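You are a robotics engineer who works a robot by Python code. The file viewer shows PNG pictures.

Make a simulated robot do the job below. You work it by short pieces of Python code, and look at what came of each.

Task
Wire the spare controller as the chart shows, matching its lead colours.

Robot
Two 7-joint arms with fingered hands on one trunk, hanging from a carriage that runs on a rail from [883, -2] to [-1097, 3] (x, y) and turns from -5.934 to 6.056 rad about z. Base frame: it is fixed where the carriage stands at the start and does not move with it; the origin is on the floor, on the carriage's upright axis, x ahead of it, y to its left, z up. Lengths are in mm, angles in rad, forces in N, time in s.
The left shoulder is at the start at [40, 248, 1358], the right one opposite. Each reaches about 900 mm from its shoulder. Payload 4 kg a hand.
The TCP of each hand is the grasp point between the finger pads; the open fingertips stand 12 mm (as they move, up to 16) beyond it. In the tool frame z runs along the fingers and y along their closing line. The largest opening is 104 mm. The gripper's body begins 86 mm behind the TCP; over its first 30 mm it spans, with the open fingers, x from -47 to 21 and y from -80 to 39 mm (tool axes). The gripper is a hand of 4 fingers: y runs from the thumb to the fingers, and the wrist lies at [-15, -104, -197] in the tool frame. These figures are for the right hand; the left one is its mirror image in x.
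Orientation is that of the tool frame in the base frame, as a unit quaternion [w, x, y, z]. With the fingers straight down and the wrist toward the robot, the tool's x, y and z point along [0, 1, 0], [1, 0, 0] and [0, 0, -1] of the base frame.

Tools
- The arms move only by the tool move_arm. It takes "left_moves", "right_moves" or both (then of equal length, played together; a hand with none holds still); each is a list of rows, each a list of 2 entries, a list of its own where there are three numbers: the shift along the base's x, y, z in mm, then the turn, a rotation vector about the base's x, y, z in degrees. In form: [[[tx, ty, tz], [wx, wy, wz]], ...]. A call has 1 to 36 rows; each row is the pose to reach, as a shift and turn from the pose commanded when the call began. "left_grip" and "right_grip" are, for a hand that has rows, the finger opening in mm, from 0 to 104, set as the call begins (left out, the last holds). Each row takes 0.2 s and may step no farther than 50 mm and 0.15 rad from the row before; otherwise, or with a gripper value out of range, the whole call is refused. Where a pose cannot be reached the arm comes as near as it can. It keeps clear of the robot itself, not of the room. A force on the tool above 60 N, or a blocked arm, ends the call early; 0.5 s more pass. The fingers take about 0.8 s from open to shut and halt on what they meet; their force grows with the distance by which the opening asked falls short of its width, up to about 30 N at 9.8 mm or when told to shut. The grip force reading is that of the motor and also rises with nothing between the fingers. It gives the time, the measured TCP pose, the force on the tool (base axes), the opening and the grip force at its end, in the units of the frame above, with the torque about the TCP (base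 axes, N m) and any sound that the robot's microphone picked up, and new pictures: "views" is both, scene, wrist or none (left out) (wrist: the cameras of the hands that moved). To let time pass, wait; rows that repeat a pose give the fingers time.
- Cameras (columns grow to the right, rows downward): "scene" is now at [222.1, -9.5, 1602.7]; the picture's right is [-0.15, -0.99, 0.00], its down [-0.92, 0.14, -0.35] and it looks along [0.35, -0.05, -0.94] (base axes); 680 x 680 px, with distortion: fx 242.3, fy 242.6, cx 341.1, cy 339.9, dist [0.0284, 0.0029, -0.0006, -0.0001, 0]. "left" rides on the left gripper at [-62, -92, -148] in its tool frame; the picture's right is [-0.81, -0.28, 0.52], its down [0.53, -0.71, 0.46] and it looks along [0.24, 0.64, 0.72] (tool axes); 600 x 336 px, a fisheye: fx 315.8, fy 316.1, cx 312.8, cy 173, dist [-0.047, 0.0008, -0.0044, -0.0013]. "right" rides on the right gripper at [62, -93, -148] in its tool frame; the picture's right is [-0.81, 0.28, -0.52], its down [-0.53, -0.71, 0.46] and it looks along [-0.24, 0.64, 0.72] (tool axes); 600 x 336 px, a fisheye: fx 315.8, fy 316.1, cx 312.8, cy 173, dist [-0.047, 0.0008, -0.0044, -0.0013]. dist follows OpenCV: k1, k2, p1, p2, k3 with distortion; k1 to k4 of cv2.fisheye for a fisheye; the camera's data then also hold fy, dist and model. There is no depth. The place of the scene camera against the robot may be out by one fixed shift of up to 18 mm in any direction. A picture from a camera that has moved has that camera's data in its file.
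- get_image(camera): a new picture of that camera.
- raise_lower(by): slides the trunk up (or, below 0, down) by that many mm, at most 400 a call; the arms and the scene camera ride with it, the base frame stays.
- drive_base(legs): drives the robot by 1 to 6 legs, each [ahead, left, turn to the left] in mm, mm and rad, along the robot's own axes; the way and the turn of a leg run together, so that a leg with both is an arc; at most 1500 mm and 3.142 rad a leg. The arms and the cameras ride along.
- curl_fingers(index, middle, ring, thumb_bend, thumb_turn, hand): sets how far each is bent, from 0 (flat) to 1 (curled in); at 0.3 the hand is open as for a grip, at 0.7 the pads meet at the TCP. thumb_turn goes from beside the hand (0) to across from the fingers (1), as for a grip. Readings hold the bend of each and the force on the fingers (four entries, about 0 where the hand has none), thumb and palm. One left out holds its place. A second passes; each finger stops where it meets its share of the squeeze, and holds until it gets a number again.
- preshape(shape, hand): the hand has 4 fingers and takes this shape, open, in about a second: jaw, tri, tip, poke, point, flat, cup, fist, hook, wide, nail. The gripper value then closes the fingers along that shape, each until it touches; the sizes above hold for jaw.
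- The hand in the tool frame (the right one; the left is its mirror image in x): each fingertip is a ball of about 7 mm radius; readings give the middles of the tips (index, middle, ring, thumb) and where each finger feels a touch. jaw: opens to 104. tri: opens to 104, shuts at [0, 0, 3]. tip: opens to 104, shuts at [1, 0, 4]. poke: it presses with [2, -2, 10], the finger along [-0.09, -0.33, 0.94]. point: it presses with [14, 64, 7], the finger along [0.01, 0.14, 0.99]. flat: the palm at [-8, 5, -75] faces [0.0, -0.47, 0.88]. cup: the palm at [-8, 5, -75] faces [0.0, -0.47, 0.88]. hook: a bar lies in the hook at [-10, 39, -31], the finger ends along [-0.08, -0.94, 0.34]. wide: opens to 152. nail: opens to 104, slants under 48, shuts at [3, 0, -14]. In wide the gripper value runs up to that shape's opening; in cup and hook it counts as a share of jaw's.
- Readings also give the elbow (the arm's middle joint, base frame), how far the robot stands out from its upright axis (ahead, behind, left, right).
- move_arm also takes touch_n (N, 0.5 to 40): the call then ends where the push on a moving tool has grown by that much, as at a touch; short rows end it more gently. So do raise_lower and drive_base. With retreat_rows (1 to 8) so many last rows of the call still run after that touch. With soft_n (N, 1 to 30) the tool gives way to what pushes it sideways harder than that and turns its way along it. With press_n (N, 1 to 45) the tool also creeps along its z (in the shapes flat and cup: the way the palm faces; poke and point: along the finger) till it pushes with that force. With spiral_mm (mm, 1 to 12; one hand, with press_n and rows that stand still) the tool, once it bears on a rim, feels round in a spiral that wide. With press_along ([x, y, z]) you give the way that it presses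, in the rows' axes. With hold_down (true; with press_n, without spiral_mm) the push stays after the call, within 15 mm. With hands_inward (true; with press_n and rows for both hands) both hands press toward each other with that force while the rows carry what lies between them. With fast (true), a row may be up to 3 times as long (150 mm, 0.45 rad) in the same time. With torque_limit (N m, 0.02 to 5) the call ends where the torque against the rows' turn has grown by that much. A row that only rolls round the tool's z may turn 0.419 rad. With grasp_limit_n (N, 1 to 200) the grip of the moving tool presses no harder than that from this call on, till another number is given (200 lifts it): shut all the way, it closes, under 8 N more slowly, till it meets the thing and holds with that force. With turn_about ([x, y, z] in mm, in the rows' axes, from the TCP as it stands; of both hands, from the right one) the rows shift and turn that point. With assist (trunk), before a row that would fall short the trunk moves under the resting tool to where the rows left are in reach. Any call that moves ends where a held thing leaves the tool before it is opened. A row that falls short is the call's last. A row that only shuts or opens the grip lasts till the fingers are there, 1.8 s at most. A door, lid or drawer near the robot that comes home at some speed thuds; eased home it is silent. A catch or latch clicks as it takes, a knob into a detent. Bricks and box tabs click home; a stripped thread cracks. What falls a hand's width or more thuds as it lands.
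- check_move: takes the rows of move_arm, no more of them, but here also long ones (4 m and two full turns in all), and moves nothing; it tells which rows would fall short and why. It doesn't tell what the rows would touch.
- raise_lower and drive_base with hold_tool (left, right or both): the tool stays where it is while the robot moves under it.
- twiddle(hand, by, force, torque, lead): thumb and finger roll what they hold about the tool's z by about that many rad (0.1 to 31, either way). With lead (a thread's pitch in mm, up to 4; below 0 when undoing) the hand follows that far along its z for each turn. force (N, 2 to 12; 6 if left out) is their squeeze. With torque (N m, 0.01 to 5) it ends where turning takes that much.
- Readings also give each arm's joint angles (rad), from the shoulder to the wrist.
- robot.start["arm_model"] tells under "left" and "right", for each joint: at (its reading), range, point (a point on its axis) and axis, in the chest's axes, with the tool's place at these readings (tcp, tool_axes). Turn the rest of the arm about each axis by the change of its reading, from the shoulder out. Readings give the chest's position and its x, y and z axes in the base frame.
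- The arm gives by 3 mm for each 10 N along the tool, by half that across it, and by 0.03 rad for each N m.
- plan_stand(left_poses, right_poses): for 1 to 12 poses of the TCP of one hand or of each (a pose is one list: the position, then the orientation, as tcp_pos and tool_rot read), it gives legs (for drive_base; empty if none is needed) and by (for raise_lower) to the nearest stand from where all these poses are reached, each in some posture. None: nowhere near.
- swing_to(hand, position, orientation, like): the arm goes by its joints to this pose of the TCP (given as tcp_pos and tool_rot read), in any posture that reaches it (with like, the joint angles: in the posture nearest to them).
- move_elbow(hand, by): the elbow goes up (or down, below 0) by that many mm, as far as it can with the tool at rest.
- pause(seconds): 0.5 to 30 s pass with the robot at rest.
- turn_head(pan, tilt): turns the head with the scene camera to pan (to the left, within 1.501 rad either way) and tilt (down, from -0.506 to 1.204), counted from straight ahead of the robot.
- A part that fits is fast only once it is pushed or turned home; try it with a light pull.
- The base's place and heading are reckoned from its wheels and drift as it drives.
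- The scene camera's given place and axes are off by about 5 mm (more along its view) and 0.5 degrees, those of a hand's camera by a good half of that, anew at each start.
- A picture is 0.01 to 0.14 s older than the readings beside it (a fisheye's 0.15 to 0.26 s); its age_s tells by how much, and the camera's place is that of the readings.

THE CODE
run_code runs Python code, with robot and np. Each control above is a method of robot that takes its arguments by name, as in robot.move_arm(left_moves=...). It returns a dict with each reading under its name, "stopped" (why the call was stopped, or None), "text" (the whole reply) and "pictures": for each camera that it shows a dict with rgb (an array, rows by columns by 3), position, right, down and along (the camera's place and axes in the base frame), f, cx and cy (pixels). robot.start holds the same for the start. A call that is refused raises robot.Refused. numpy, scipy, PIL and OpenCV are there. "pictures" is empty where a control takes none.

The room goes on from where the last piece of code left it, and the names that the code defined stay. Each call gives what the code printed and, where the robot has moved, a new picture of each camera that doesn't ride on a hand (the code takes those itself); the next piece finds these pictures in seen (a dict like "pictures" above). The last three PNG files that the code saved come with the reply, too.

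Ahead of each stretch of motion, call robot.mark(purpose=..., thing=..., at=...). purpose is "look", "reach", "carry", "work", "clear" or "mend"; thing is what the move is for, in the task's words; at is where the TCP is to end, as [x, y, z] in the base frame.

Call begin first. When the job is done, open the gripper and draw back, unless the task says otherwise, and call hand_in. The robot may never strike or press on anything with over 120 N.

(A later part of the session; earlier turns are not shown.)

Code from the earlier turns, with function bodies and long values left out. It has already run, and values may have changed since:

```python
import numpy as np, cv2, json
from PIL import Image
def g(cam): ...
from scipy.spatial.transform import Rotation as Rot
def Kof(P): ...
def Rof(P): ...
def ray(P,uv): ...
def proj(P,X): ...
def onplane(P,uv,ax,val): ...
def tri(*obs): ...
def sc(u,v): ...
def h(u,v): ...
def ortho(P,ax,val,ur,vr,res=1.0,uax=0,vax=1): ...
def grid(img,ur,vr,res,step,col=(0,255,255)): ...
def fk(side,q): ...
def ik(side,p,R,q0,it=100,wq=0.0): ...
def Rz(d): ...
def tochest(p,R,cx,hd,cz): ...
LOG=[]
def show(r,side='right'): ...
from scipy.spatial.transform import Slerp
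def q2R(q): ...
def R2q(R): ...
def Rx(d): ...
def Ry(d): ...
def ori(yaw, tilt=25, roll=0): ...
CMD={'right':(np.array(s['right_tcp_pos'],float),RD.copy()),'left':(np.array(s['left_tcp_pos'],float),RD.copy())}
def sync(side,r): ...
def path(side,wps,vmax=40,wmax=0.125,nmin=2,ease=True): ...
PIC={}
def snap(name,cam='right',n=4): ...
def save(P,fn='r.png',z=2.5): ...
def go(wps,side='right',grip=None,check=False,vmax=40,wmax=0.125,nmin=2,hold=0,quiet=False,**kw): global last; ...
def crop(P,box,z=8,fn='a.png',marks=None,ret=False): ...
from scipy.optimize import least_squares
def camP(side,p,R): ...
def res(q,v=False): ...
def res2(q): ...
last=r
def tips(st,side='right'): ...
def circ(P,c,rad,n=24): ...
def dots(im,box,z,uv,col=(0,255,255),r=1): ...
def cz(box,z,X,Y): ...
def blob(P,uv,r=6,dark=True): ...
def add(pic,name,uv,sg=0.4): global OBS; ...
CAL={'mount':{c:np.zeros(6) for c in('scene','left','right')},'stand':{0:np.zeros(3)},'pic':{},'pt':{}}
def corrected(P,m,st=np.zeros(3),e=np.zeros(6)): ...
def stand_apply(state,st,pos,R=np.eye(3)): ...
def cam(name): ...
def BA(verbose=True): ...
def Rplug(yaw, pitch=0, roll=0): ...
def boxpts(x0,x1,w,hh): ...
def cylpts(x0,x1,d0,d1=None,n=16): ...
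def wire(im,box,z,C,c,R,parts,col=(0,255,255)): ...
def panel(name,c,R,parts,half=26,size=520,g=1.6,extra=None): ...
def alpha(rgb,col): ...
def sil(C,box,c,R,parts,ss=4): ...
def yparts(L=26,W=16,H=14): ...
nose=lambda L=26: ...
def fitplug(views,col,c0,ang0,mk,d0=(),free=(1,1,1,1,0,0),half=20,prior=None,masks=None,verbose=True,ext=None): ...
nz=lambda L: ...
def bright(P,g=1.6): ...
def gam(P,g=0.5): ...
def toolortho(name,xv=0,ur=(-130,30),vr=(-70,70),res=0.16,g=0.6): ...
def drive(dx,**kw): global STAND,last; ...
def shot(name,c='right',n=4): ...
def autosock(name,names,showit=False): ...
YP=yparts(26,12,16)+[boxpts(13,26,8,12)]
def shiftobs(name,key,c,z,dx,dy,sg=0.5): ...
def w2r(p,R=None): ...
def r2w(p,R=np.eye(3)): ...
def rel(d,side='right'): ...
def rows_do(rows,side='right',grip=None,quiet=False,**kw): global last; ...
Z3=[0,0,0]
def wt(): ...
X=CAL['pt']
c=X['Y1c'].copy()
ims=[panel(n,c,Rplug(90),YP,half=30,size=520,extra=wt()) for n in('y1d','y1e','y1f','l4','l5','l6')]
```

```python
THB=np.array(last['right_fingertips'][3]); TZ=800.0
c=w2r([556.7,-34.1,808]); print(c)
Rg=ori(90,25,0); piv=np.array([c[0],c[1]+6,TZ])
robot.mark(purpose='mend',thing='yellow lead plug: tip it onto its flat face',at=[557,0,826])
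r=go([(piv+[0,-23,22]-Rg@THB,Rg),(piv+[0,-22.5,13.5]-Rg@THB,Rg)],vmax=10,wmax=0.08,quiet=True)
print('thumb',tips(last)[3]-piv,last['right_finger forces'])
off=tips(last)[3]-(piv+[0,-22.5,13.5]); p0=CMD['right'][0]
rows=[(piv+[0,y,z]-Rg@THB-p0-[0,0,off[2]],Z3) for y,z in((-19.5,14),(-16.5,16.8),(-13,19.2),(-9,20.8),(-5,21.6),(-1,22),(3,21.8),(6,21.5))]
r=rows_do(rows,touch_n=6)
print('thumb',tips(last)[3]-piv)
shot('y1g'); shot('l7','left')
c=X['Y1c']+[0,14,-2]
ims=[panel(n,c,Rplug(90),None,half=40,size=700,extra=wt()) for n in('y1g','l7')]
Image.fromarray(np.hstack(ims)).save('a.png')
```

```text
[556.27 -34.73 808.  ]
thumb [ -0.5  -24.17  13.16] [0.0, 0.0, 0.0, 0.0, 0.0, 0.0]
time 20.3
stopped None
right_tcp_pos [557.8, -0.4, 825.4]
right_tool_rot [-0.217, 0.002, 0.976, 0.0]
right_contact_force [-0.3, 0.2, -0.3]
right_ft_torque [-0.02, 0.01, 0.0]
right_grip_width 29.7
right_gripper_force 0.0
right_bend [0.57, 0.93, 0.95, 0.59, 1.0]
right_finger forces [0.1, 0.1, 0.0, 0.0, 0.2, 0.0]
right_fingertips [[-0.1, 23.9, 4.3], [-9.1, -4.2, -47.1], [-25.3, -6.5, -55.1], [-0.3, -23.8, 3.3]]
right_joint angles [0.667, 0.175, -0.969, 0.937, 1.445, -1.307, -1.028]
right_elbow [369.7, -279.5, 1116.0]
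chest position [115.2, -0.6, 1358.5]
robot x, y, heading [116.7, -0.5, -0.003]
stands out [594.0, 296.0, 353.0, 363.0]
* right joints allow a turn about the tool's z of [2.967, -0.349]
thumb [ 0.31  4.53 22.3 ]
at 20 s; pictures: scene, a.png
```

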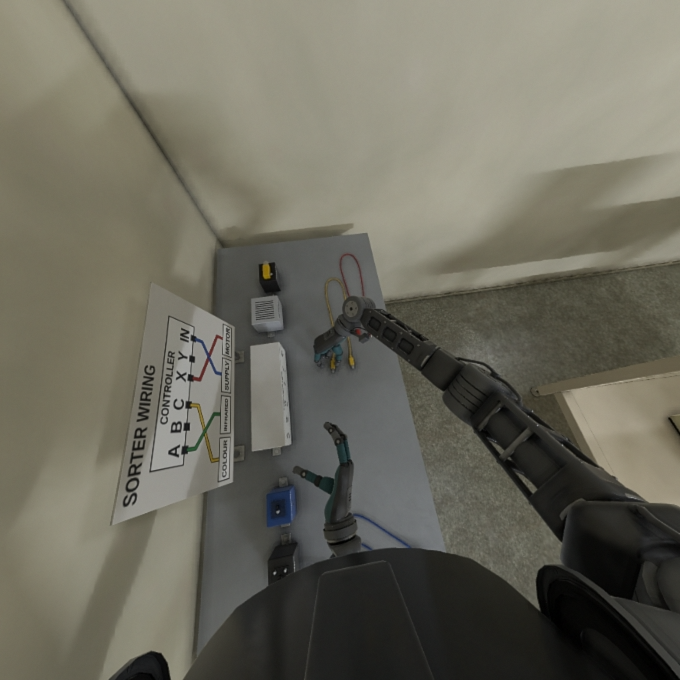

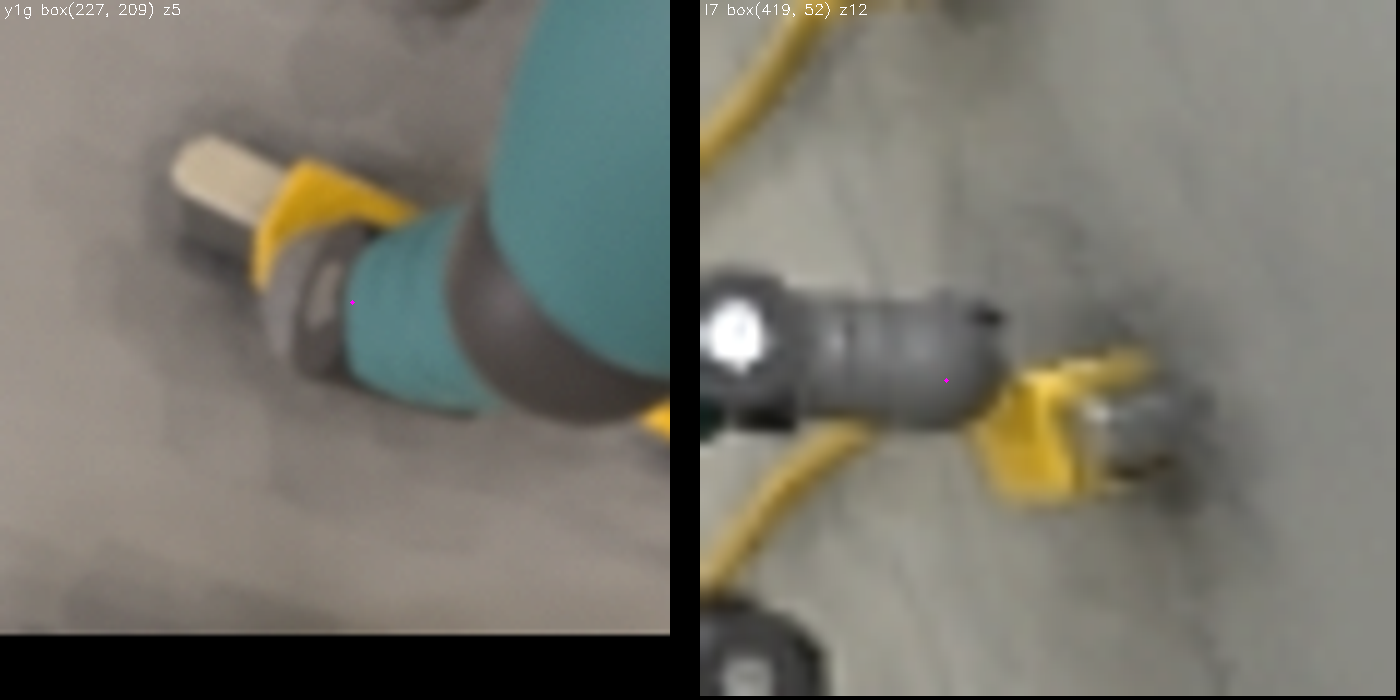

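```python
def Rrel(t=40,sk=9): return ori(0,t,0)@Rx(-sk)   # hand relative to a plug whose nose points +Y
for sk in(9,-9):
    Rr=ori(0,40,0)@Rx(sk); print(sk,'pick y axis',Rr[:,1],' insertion z axis',(Ry(90)@Rr)[:,2],'y',(Ry(90)@Rr)[:,1])
qn=np.array(last['right_joint angles'])
def simpath(q,wps,cx,czz=1358.5,n=8,pr=True):
    p,R,_,_=fk('right',q); p=p+[cx,0,czz]; out=[]
    for pw,Rw in wps:
        sl=Slerp([0,1],Rot.from_matrix([R,Rw])); em=0
        for f in np.linspace(0,1,n+1)[1:]:
            q,e=ik('right',p*(1-f)+f*np.array(pw)-[cx,0,czz],sl(f).as_matrix(),q); em=max(em,e)
        p,R=np.array(pw,float),Rw; pts=fk('right',q)[2]+[0,0,czz]
        if pr: print('err %.3f'%em,'q',q,'el',pts[3].round(),'wr',pts[5].round())
    return q
for sk in (9,):
  Rr=ori(0,40,0)@Rx(sk)
  if (Ry(90)@Rr)[2,2]>0: Rr=ori(0,40,0)@Rx(-sk); print('neg')
  for xr in(250,300,350):
    print(xr); simpath(qn,[([560,-77,815],Rz(90)@Rr),([115+xr,40,880],Ry(90)@Rr),([115+xr,125,838],Ry(90)@Rr)],115)
```

```text
9 pick y axis [ 0.99  0.1  -0.12]  insertion z axis [-0.76  0.63  0.16] y [-0.12  0.1  -0.99]
-9 pick y axis [ 0.99 -0.1   0.12]  insertion z axis [-0.76  0.63 -0.16] y [ 0.12 -0.1  -0.99]
neg
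250
err 0.000 q [ 0.78  0.09 -0.85  0.36  1.65 -1.54 -1.34] el [ 284. -253. 1142.] wr [ 571. -211.  942.]
err 0.000 q [ 0.37  0.43 -1.05  1.63  1.31 -1.44  1.55] el [ 164. -360. 1079.] wr [ 377.  -86. 1014.]
err 0.000 q [ 0.4   0.18 -1.12  1.34  1.23 -1.35  1.52] el [ 180. -278. 1066.] wr [377.  -1. 972.]
300
err 0.000 q [ 0.78  0.09 -0.85  0.36  1.65 -1.54 -1.34] el [ 284. -253. 1142.] wr [ 571. -211.  942.]
err 0.000 q [ 0.47  0.37 -1.04  1.47  1.36 -1.47  1.48] el [ 194. -341. 1087.] wr [ 427.  -86. 1014.]
err 0.000 q [ 0.5   0.11 -1.11  1.15  1.3  -1.38  1.43] el [ 209. -257. 1080.] wr [427.  -1. 972.]
350
err 0.000 q [ 0.78  0.09 -0.85  0.36  1.65 -1.54 -1.34] el [ 284. -253. 1142.] wr [ 571. -211.  942.]
err 0.000 q [ 0.57  0.29 -1.03  1.28  1.41 -1.5   1.39] el [ 224. -317. 1099.] wr [ 477.  -86. 1014.]
err 0.000 q [ 0.61  0.02 -1.09  0.92  1.35 -1.4   1.31] el [ 239. -227. 1101.] wr [477.  -1. 972.]
at 20 s; pictures: none, as the robot has not moved
```

```python
RR=ori(0,40,0)@Rx(-9); MID=np.array([-0.2,-0.3,3.8])
def pickpose(cw,yaw,Rrel_,back=1.5,hz=11.5):
    f=Rz(yaw)@[0,1,0]; m=np.array([cw[0],cw[1],TZ+hz])-f*back; R=Rz(yaw)@Rrel_
    return w2r(m-R@MID,R)
pg,Rg=pickpose(CAL['pt']['Y2c'],91.3,RR); print(pg)
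p0,R0_=CMD['right']
wps=[(p0+[0,-6,14],R0_),(pg+[0,0,22],Rg)]
go(wps+[(pg,Rg)],check=True)
```

```text
[561.22 -77.95 814.54]
4 rows: every row is in reach
right fingertips at the last pose, as now bent (base frame): [[560.0, -56.0, 814.0], [597.0, -90.0, 844.0], [614.0, -94.0, 839.0], [557.0, -103.0, 809.0]]
at 20 s; pictures: scene
```

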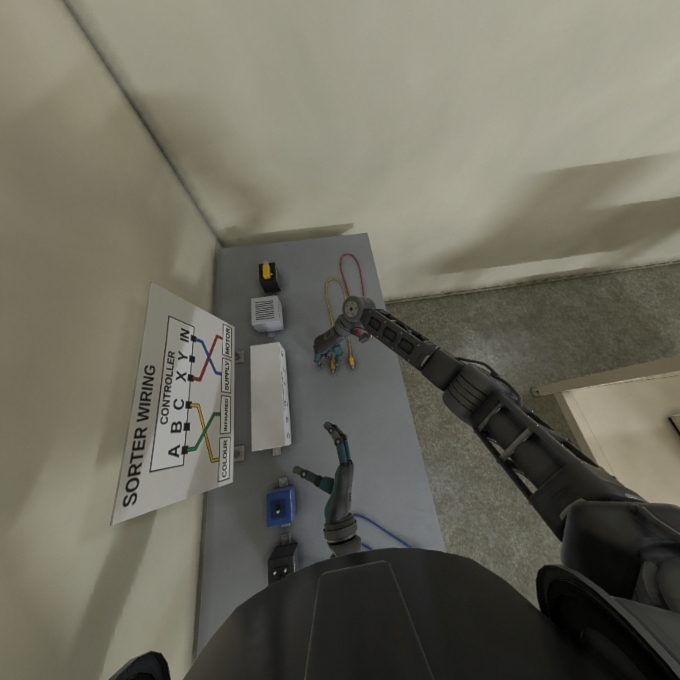

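```python
robot.mark(purpose='reach',thing='yellow lead plug',at=[float(v) for v in pg])
r=go(wps,grip=23,vmax=18,wmax=0.07)
shot('y2a'); shot('l8','left'); autosock('l8',['A','B','C']); autosock('y2a',['A','B','C','X','Y']); BA(False); X=CAL['pt']
c=X['Y2c'].copy(); c[2]=808
ims=[panel(n,c,Rplug(91.3),YP,half=40,size=700,extra=wt()) for n in('y2a','l8')]
Image.fromarray(np.hstack(ims)).save('a.png'); print(wt(),c); save(PIC['y2a'],'r.png',2)
```

```text
time 21.9
stopped None
right_tcp_pos [561.4, -79.3, 837.8]
right_tool_rot [-0.341, 0.017, 0.937, 0.072]
right_contact_force [0.2, 0.4, 0.0]
right_ft_torque [0.0, 0.0, 0.01]
right_grip_width 22.0
right_gripper_force 0.0
right_bend [0.61, 0.93, 0.95, 0.62, 1.0]
right_finger forces [0.0, 0.0, 0.0, 0.0, 0.0, 0.0]
right_fingertips [[0.6, 18.2, 5.0], [-9.1, -4.2, -47.1], [-25.3, -7.2, -56.0], [1.1, -19.1, 2.9]]
right_joint angles [0.733, 0.169, -0.831, 0.581, 1.639, -1.567, -1.222]
right_elbow [387.3, -279.9, 1130.7]
chest position [115.4, -0.4, 1358.5]
robot x, y, heading [116.8, -0.5, -0.003]
stands out [631.0, 296.0, 354.0, 358.0]
* right joints allow a turn about the tool's z of [2.967, 0.0]
cmd [561.22 -77.95 836.54] rot err deg [ 0.2  -0.08 -0.23]
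l8 A shift [-0.6  0.1]; l8 B shift [-0.6  0.1]; l8 C shift [-0.4  0. ]; 
y2a A shift [-0.7 -1.6]; y2a B shift [-0.6 -1.5]; y2a C shift [-0.5 -1.4]; y2a X shift [-0.3 -1.1]; y2a Y shift [-0.2 -0.8]; 
cost 44.0 mount {'scene': array([-0.68,  0.02, -3.16,  1.26, -0.39, -2.18]), 'left': array([ 1.35,  0.75, -3.58,  0.15, -2.81,  1.83]), 'right': array([1.76, 2.94, 1.96, 0.06, 0.49, 2.84])} stand {0: array([0., 0., 0.]), 1: array([ 0.45,  1.03, -0.97])}
{'A': array([358.01, 143.17, 838.25]), 'B': array([402.94, 143.08, 838.23]), 'C': array([447.92, 142.99, 838.19]), 'IN': array([604.71, 143.17, 838.19]), 'INF': array([192.72, 143.36, 837.99]), 'R1c': array([ 658.84, -119.34,  805.86]), 'R2c': array([ 660.64, -159.14,  805.78]), 'SUP': array([762.65, 143.16, 838.52]), 'X': array([507.81, 143.01, 838.17]), 'Y': array([552.76, 143.16, 838.12]), 'Y1c': array([556.74, -36.7 , 809.37]), 'Y2c': array([557.88, -77.18, 809.72])}
[[559.62 -59.98 836.65]
 [598.39 -89.64 867.1 ]
 [616.23 -93.65 863.07]
 [557.52 -97.18 833.95]] [557.88 -77.18 808.  ]
at 22 s; pictures: scene, a.png, r.png
```

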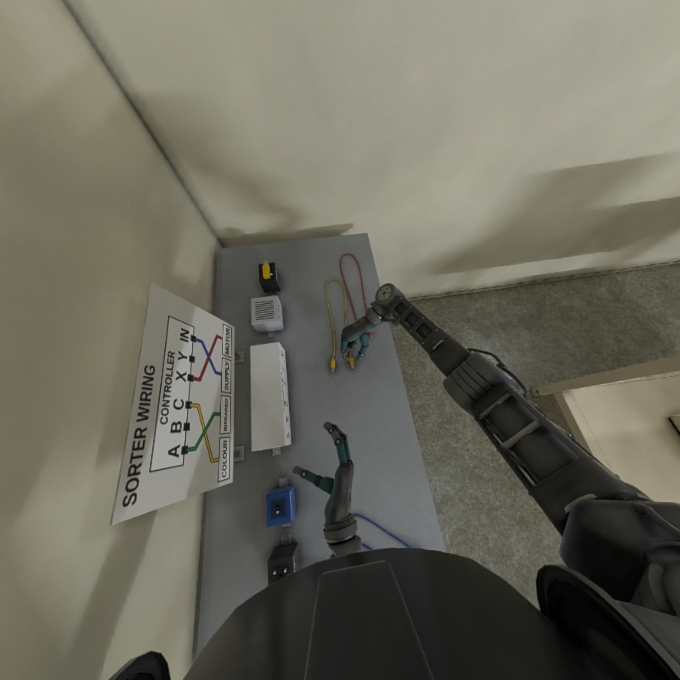

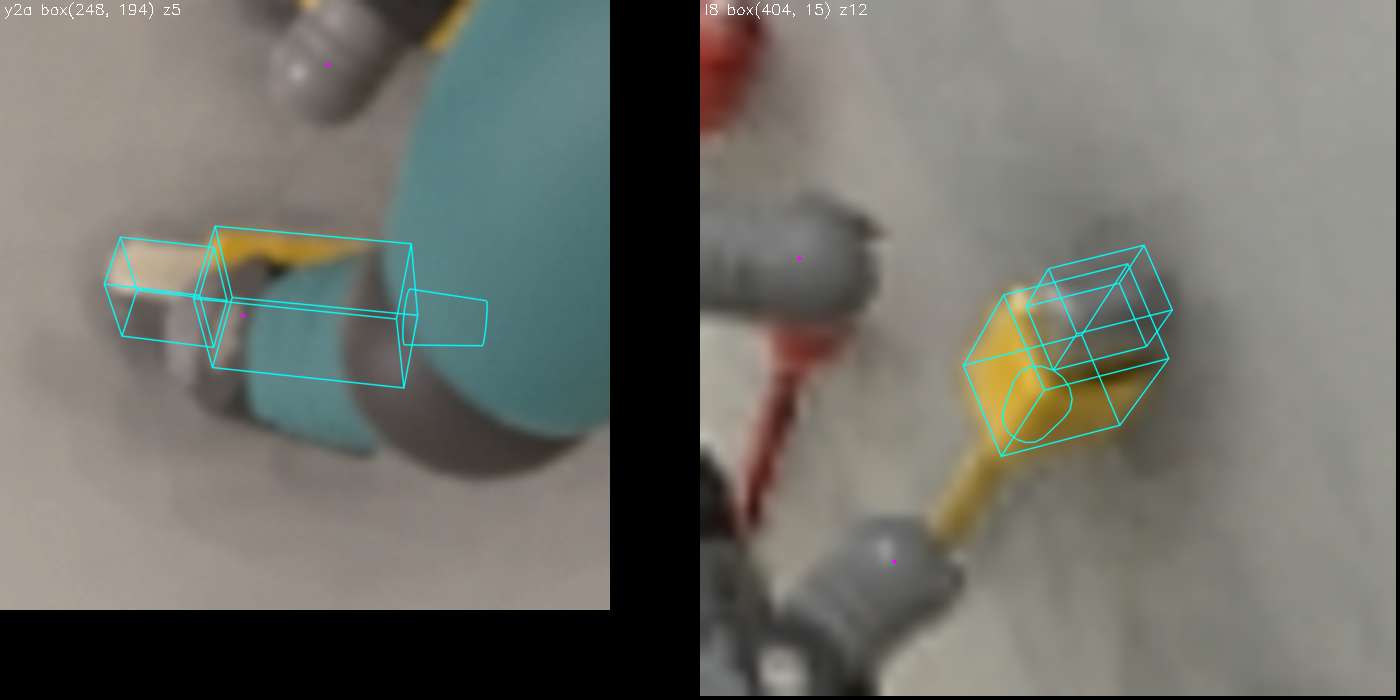

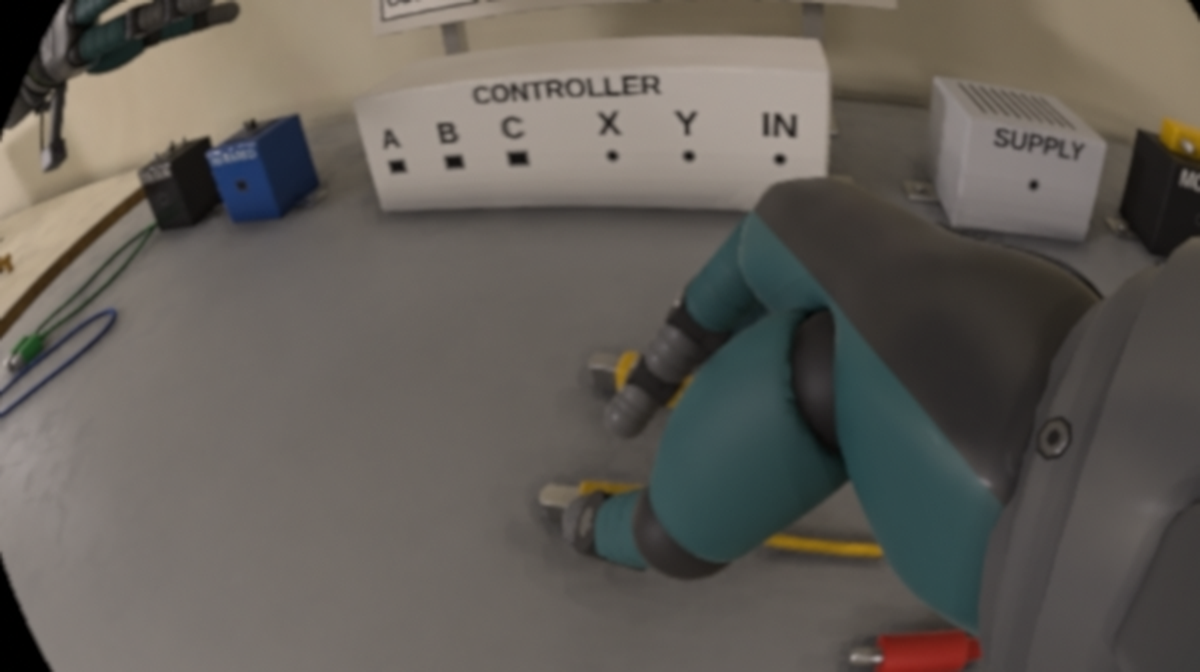

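```python
RR=ori(0,40,0)@Rx(-12)
def settle_target(pw_mid,Rw):
    # command that puts the middle of thumb and index at pw_mid (world), allowing for the arm's present tracking error
    T=np.array(last['right_fingertips']); m=(T[0]+T[3])/2
    p,R=w2r(np.array(pw_mid,float)-Rw@m,Rw)
    return p,R
err=np.array(last['right_tcp_pos'])-CMD['right'][0]; print(err)
pg,Rg=settle_target([559.6,-77.2,812.3],Rz(91.3)@RR); pg=pg-err*[1,0.6,0.6]
r=go([(pg+[0,0,10],Rg),(pg,Rg)],vmax=6,touch_n=2.5)
print(wt())
shot('y2b'); shot('l9','left')
ims=[panel(n,c,Rplug(91.3),YP,half=40,size=700,extra=wt()) for n in('y2b','l9')]
Image.fromarray(np.hstack(ims)).save('a.png')
print(onplane(cam('y2a'),(3,131),2,805))
```

```text
[ 0.18 -1.35  1.26]
time 23.3
stopped None
right_tcp_pos [561.9, -78.1, 815.4]
right_tool_rot [-0.342, 0.028, 0.935, 0.092]
right_contact_force [-0.4, 1.1, 0.8]
right_ft_torque [-0.03, -0.04, -0.01]
right_grip_width 21.7
right_gripper_force 0.0
right_bend [0.61, 0.93, 0.95, 0.62, 1.0]
right_finger forces [0.0, 0.0, 0.0, 0.0, 0.9, 0.1]
right_fingertips [[0.6, 18.2, 5.0], [-9.1, -4.2, -47.1], [-25.3, -7.2, -56.0], [1.1, -19.1, 2.9]]
right_joint angles [0.82, 0.04, -0.81, 0.225, 1.648, -1.559, -1.421]
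right_elbow [408.0, -238.6, 1151.3]
chest position [115.3, -0.5, 1358.6]
robot x, y, heading [116.7, -0.5, -0.003]
stands out [633.0, 296.0, 353.0, 320.0]
* right_touch [None, None, None, [-4.2, -20.4, 12.4]]
* right joints allow a turn about the tool's z of [0.0, 0.0]
cmd [562.25 -77.29 814.03] rot err deg [-0.36  0.11 -0.26]
[[560.76 -58.69 814.82]
 [598.6  -90.57 844.18]
 [616.28 -95.06 839.95]
 [557.38 -95.7  811.02]]
[-563.77  131.25  805.  ]
at 23 s; pictures: scene, a.png
```

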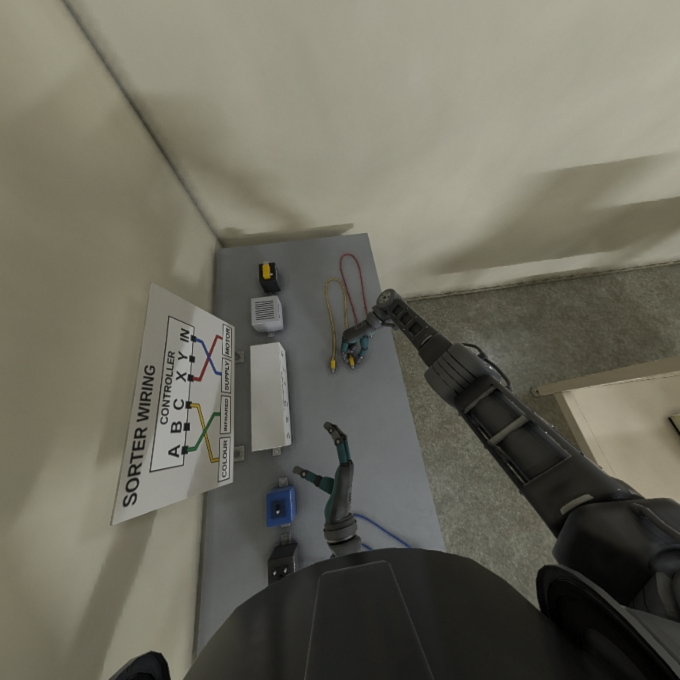

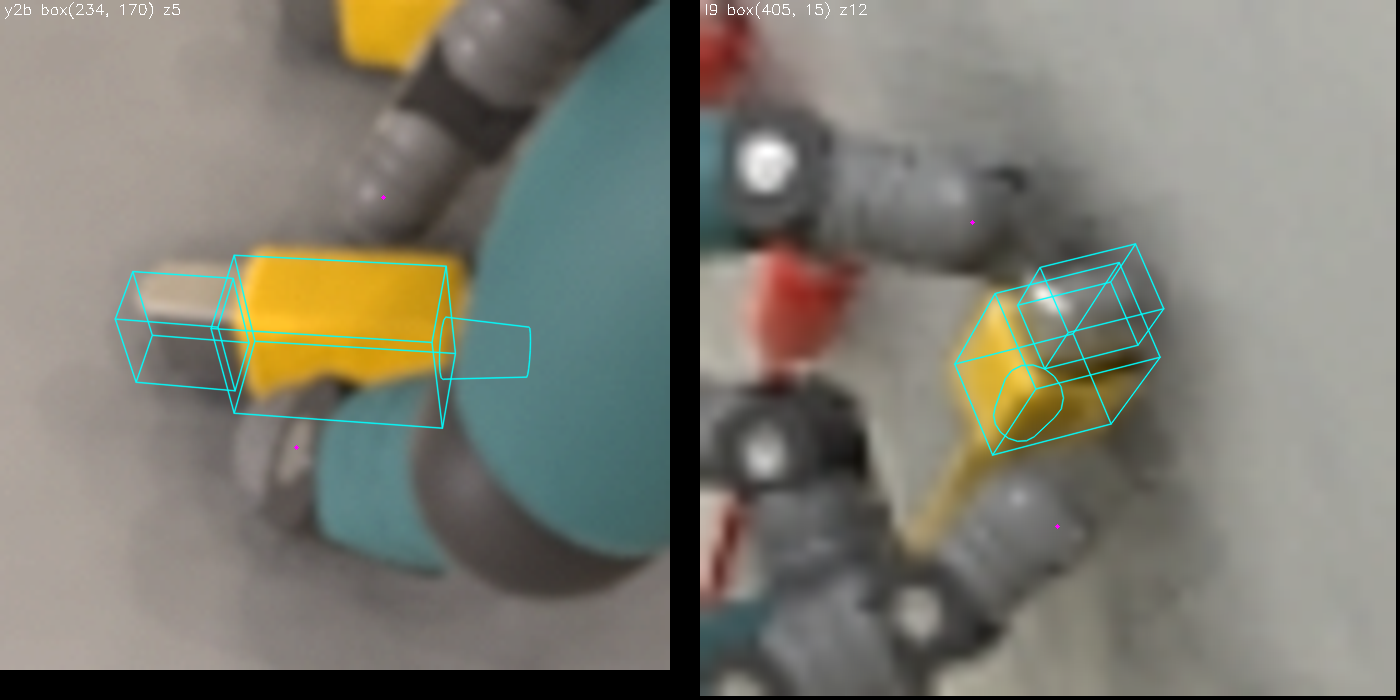

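```python
r=rows_do([(Z3,Z3)],grip=0)
print(wt())
shot('y2c'); shot('l10','left')
ims=[panel(n,c,Rplug(91.3),YP,half=40,size=700,extra=wt()) for n in('y2c','l10')]
Image.fromarray(np.hstack(ims)).save('a.png')
```

```text
time 24.9
stopped None
right_tcp_pos [561.6, -78.3, 814.9]
right_tool_rot [-0.342, 0.029, 0.935, 0.092]
right_contact_force [0.0, -0.2, 0.2]
right_ft_torque [-0.01, 0.0, 0.05]
right_grip_width 6.7
right_gripper_force 30.6
right_bend [0.67, 0.97, 0.99, 0.67, 1.0]
right_finger forces [27.7, 0.0, 0.1, 0.0, 27.7, 0.0]
right_fingertips [[0.5, 11.2, 4.7], [-9.0, -4.3, -54.2], [-25.1, -6.4, -62.0], [0.2, -9.7, 2.2]]
right_joint angles [0.819, 0.042, -0.812, 0.227, 1.648, -1.557, -1.419]
right_elbow [408.0, -238.6, 1151.3]
chest position [115.2, -0.5, 1358.5]
robot x, y, heading [116.7, -0.5, -0.003]
stands out [632.0, 296.0, 353.0, 320.0]
* left_mean force [-0.08, -0.31, 0.03]
* right_mean force [-0.03, -0.22, 0.48]
* right_touch [[1.0, 6.4, 2.6], None, None, [0.6, -6.0, 2.6]]
* right joints allow a turn about the tool's z of [0.0, 0.0]
[[559.94 -65.81 813.4 ]
 [602.69 -92.28 849.06]
 [619.7  -95.71 844.2 ]
 [559.28 -86.8  811.9 ]]
at 25 s; pictures: scene, a.png
```

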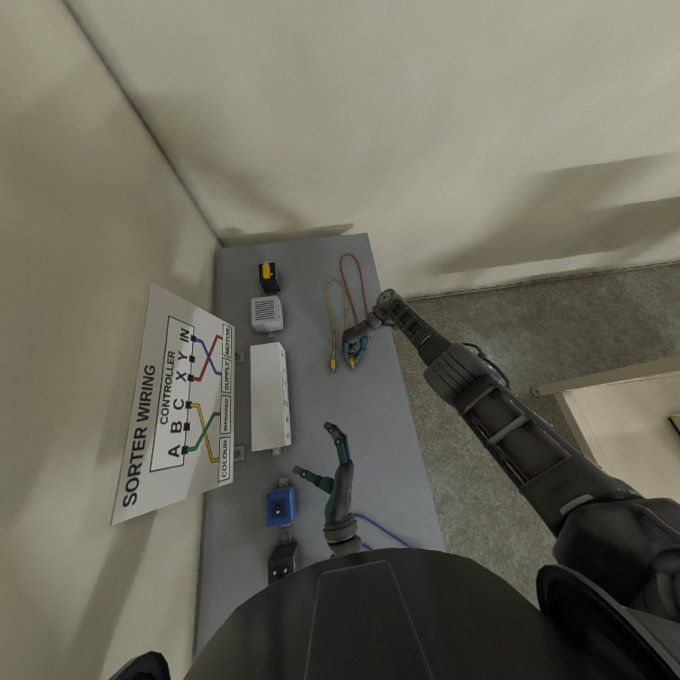

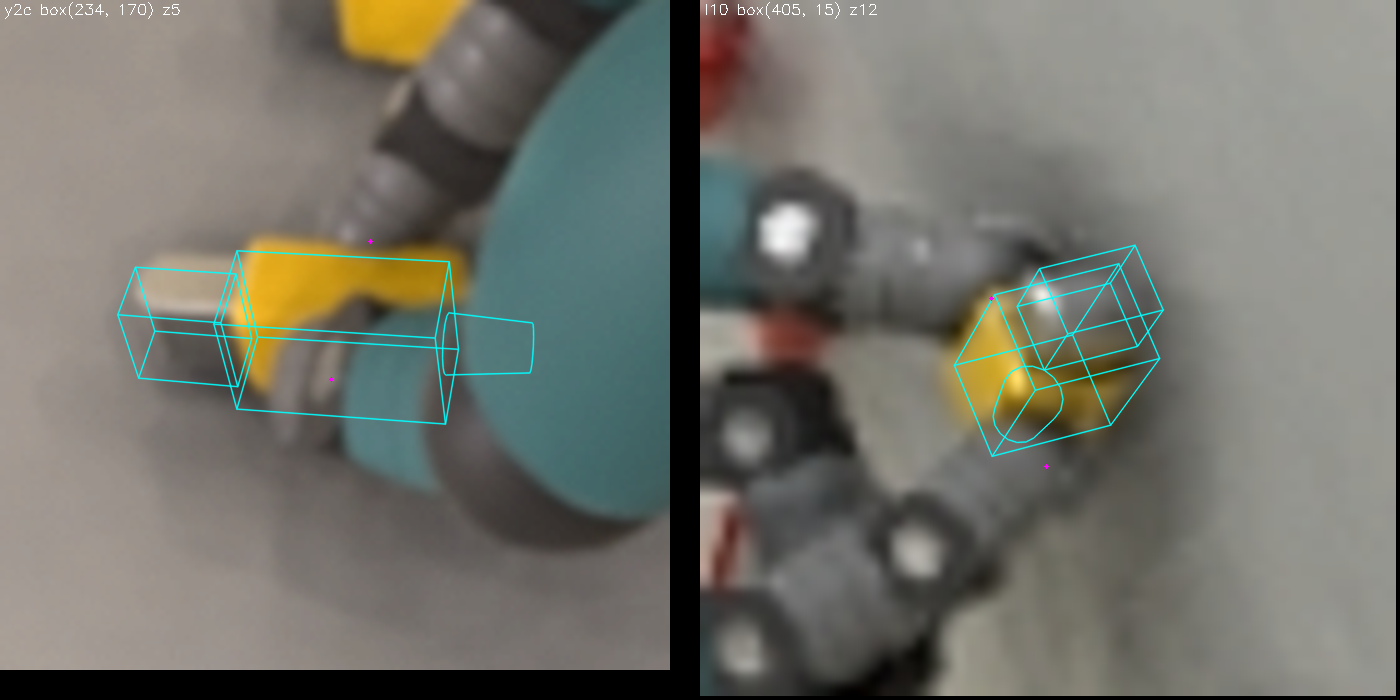

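```python
robot.mark(purpose='carry',thing='yellow lead plug to the COLOUR sensor',at=[52,120,838])
Rins=Ry(90)@RR
p0,R0_=CMD['right']
Rm=Slerp([0,1],Rot.from_matrix([R0_,Rins]))(0.12).as_matrix()
wps=[(p0+[-18,0,30],R0_),(p0+[-50,-5,55],Rm),([420,-85,890],Rins)]
c_=go(wps,check=True)
if 'every row' in c_['text']:
    r=go(wps)
    save(shot('y2d'),'r.png',2); save(shot('l11','left'),'l.png',2)
```

```text
18 rows: every row is in reach
right fingertips at the last pose, as now bent (base frame): [[419.0, -84.0, 878.0], [454.0, -126.0, 905.0], [449.0, -143.0, 910.0], [417.0, -84.0, 899.0]]
time 29.1
stopped None
right_tcp_pos [419.8, -86.9, 890.2]
right_tool_rot [-0.568, 0.706, 0.326, -0.27]
right_contact_force [-0.2, -0.1, 0.2]
right_ft_torque [-0.01, 0.02, 0.0]
right_grip_width 6.1
right_gripper_force 30.0
right_bend [0.66, 1.0, 1.0, 0.67, 1.0]
right_finger forces [27.0, 0.0, 0.0, 0.0, 27.0, 0.0]
right_fingertips [[0.5, 11.2, 4.7], [-9.0, -2.5, -58.1], [-24.8, -4.0, -65.3], [-0.9, -9.1, 2.3]]
right_joint angles [0.415, 0.665, -0.951, 1.641, 1.44, -1.517, 1.381]
right_elbow [279.9, -427.7, 1116.7]
chest position [115.3, -0.4, 1358.1]
robot x, y, heading [116.7, -0.5, -0.003]
stands out [491.0, 296.0, 353.0, 511.0]
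* right_touch [[0.7, 7.9, 3.8], None, None, [0.1, -4.1, 3.2]]
* right joints allow a turn about the tool's z of [1.571, -2.618]
cmd [420. -85. 890.] rot err deg [-0.53  0.35  0.08]
at 29 s; pictures: scene, r.png, l.png
```

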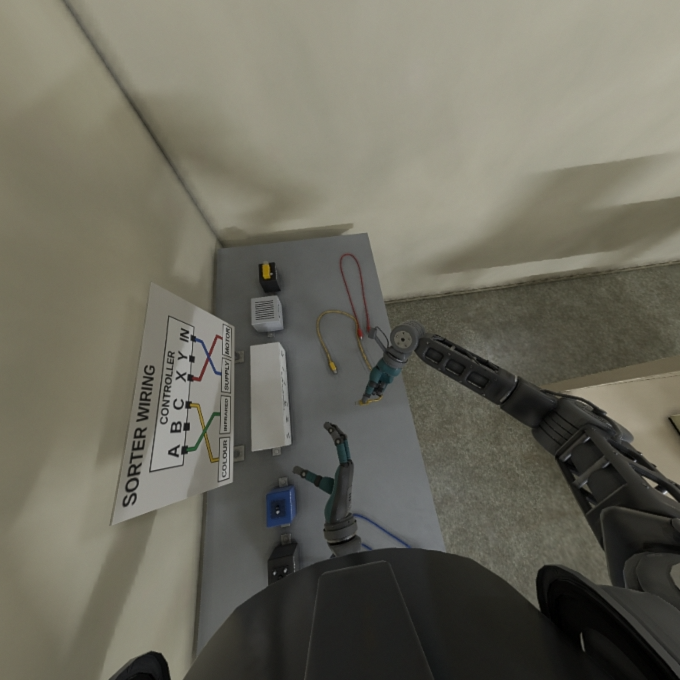

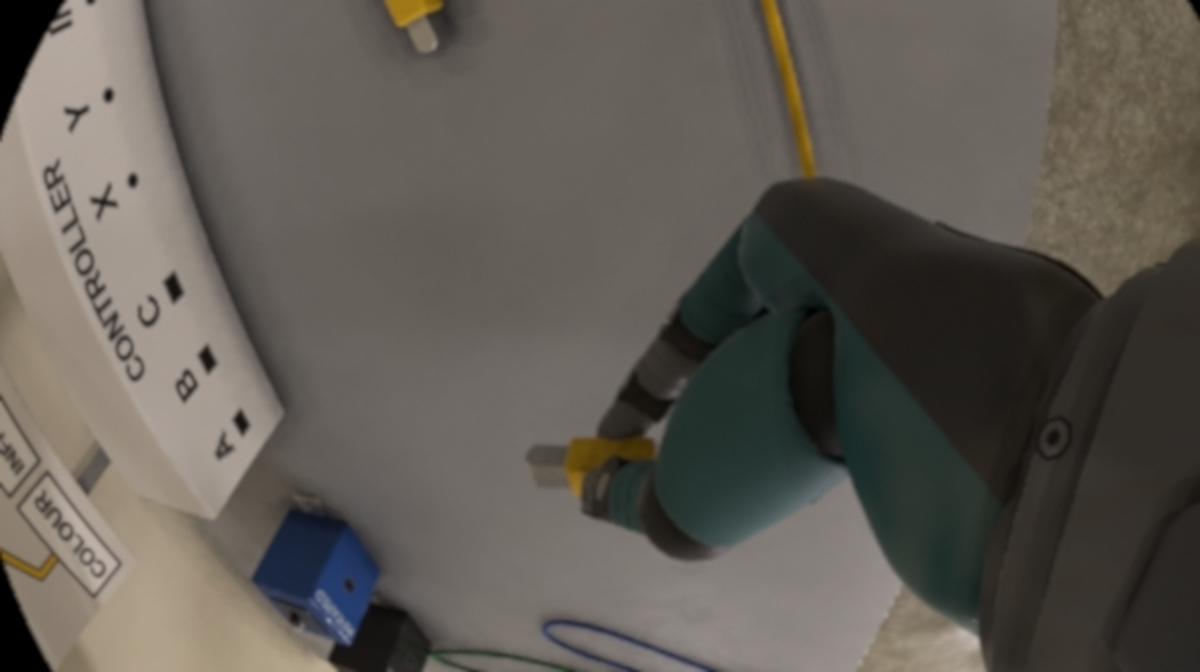

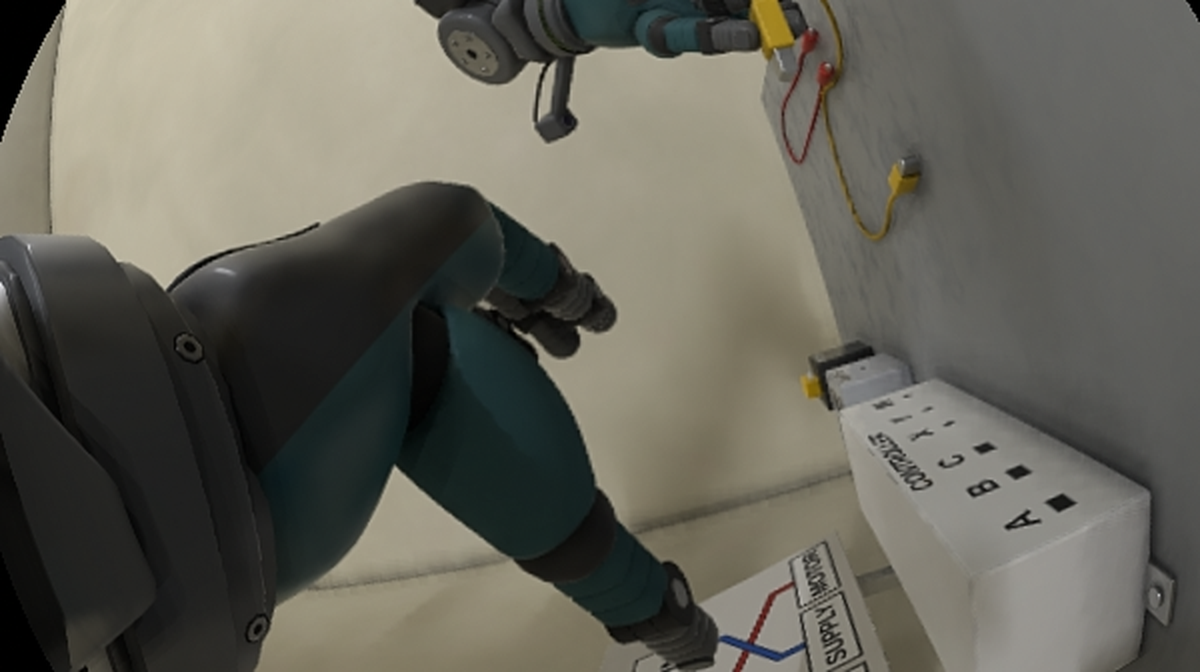

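```python
autosock('l11',['A','B','C','X']); autosock('y2d',['A','B','C','X','Y','INF']); BA(False); X=CAL['pt']
def top(name='sc',ur=(-150,1100),vr=(260,-260),res=0.85,z=803,fn='a.png',n=4):
    shot(name,'scene',n); im=ortho(gam(cam(name),0.8),2,z,ur,vr,res); Image.fromarray(grid(im,ur,vr,res,100)).save(fn)
top('s2')
def held(Rrel_,off=(1.5,0,-4)):
    # nominal pose of the held plug in the world: centre and axes
    p,R=r2w(last['right_tcp_pos'],q2R(last['right_tool_rot'])); T=np.array(last['right_fingertips']); m=p+R@(T[0]+T[3])/2
    Rp=R@Rrel_.T@Rplug(0); return m+Rp@np.array(off,float),Rp
cH,RH=held(RR); print(cH,RH)
ims=[panel(n,cH,RH,YP,half=40,size=700,extra=wt()) for n in('y2d','l11')]
Image.fromarray(np.hstack(ims)).save('b.png')
```

```text
l11 A shift [-0.4 -0.2]; l11 B shift [-0.3 -0.2]; l11 C shift [-0.3 -0.2]; l11 X shift [-0.3 -0.3]; 
y2d A shift [-0.1 -2. ]; y2d B shift [ 0.2 -2.1]; y2d C shift [ 0.6 -2.2]; y2d X shift [ 1.1 -2.3]; y2d Y shift [ 1.6 -2.4]; y2d INF shift [-1.1 -1.6]; 
cost 50.4 mount {'scene': array([-0.35, -0.1 , -3.23,  1.33, -0.19, -2.12]), 'left': array([ 1.7 ,  0.64, -3.43,  0.27, -2.42,  0.57]), 'right': array([1.41, 4.16, 2.08, 1.43, 2.02, 3.07])} stand {0: array([0., 0., 0.]), 1: array([0.62, 0.28, 0.91])}
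{'A': array([358.33, 142.77, 837.61]), 'B': array([403.22, 142.7 , 837.59]), 'C': array([448.18, 142.64, 837.55]), 'IN': array([605.08, 142.83, 837.58]), 'INF': array([193.42, 143.43, 837.22]), 'R1c': array([ 659.1 , -119.93,  805.66]), 'R2c': array([ 660.87, -159.72,  805.65]), 'SUP': array([763.02, 142.68, 838.07]), 'X': array([508.07, 142.64, 837.52]), 'Y': array([553.06, 142.77, 837.47]), 'Y1c': array([557.13, -37.21, 808.89]), 'Y2c': array([558.07, -77.75, 809.46])}
[413.9  -82.96 888.45] [[-0.    0.01  1.  ]
 [ 1.    0.01  0.  ]
 [-0.01  1.   -0.01]]
at 29 s; pictures: a.png, b.png
```

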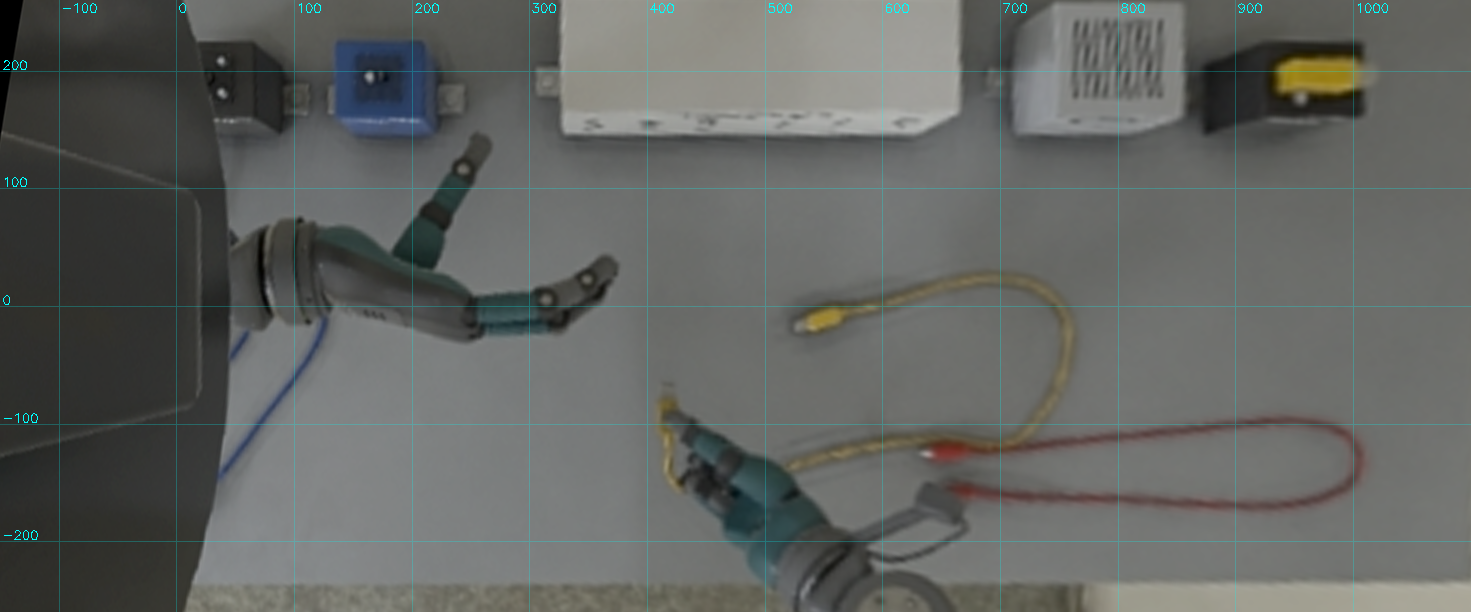

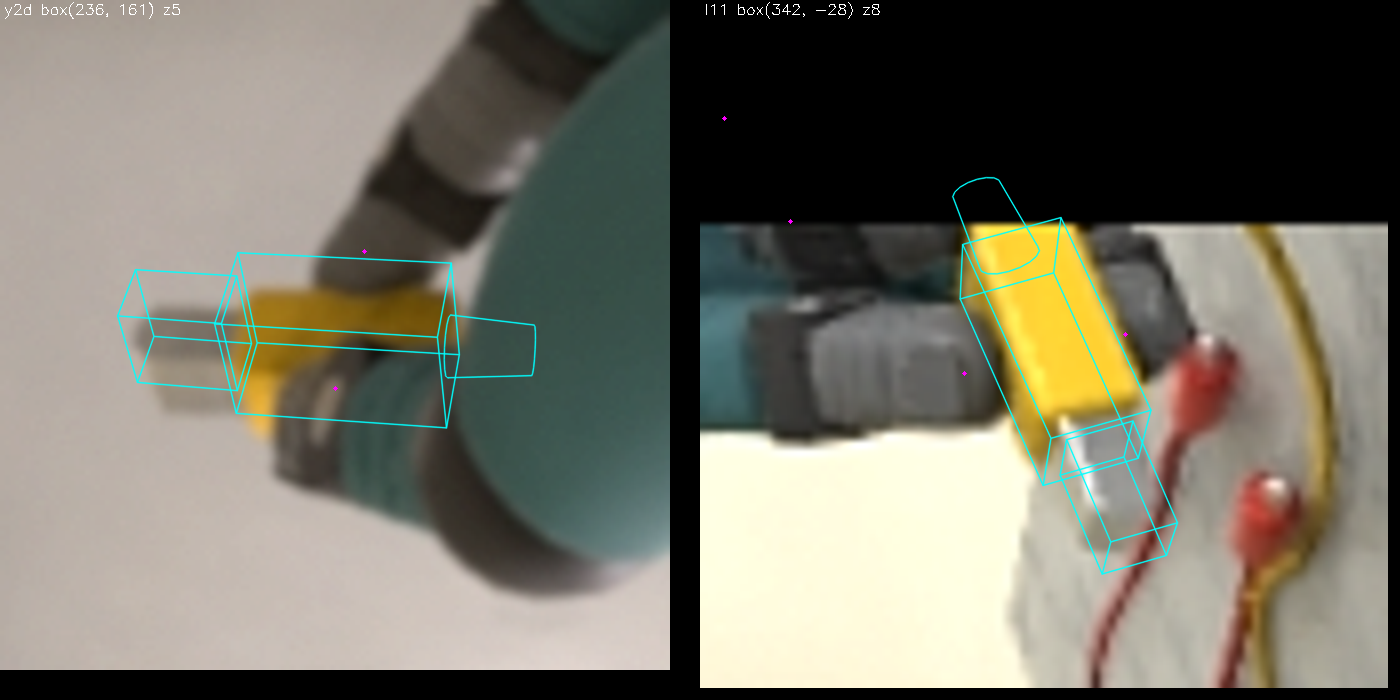

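```python
def fitman(pts,lines,c0,R0_,sg=(5,5,5,10,10,10),pr=True):
    Cs={n:cam(n) for n in {p[0] for p in pts+lines}}
    def f(x):
        c=c0+x[:3]; R=R0_@Rot.from_rotvec(np.radians(x[3:])).as_matrix(); r=[]
        for n,m,uv in pts: r+=list((proj(Cs[n],c+R@np.array(m,float))[0]-uv)/0.5)
        for n,m0,m1,uv in lines:
            a,b=proj(Cs[n],np.array([m0,m1],float)@R.T+c); d=(b-a)/np.linalg.norm(b-a); e=np.array(uv)-a; r.append((d[0]*e[1]-d[1]*e[0])/0.35)
        return np.r_[r,x/np.array(sg)]
    o=least_squares(f,np.zeros(6)); x=o.x
    if pr: print('shift in plug axes',R0_.T@x[:3],'rot',x[3:],'res',np.round(o.fun[:-6],1))
    return c0+x[:3],R0_@Rot.from_rotvec(np.radians(x[3:])).as_matrix()
a=lambda x,y:cz((236,161),5,x,y); b=lambda x,y:cz((342,-28),8,x-700,y)
pts=[('y2d',(13,-6,8),a(250,291)),('y2d',(13,6,8),a(244,376)),('y2d',(13,6,-8),a(256,440)),('l11',(13,6,-8),b(1041,417)),('l11',(13,-6,-8),b(1143,390)),('l11',(13,6,8),b(1035,472))]
lines=[('y2d',(13,-6,8),(-13,-6,8),a(440,292)),('l11',(13,6,-8),(-13,6,-8),b(970,228)),('l11',(13,-6,-8),(-13,-6,-8),b(1068,228))]
c1,R1=fitman(pts,lines,cH,RH)
ims=[panel(n,c1,R1,P_,half=28,size=600,g=2.2 if n=='y2d' else 1.3,extra=wt()) for P_ in(YP,None) for n in('y2d','l11')]
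Image.fromarray(np.vstack([np.hstack(ims[:2]),np.hstack(ims[2:])])).save('b.png')
print('tips in plug frame',(wt()-c1)@R1)
p,R=r2w(last['right_tcp_pos'],q2R(last['right_tool_rot'])); print('touch',[(p+R@np.array(t)-c1)@R1 for t in last['right_touch'] if t])
```

```text
shift in plug axes [-1.77  0.99 -4.35] rot [-6.52 -0.19  2.24] res [ 0.1 -0.8 -4.2 -2.8  0.2  1.2  0.1 -2.2 -0.  -0.5 -4.  -2.8 -0.9  0.9 -2.4]
tips in plug frame [[ -0.23 -12.18   8.19]
 [-44.04  11.43  49.96]
 [-60.35  15.58  45.42]
 [  0.7    8.29   8.18]]
touch [array([-0.06, -8.82,  8.85]), array([1.17, 3.14, 8.36])]
at 29 s; pictures: b.png
```

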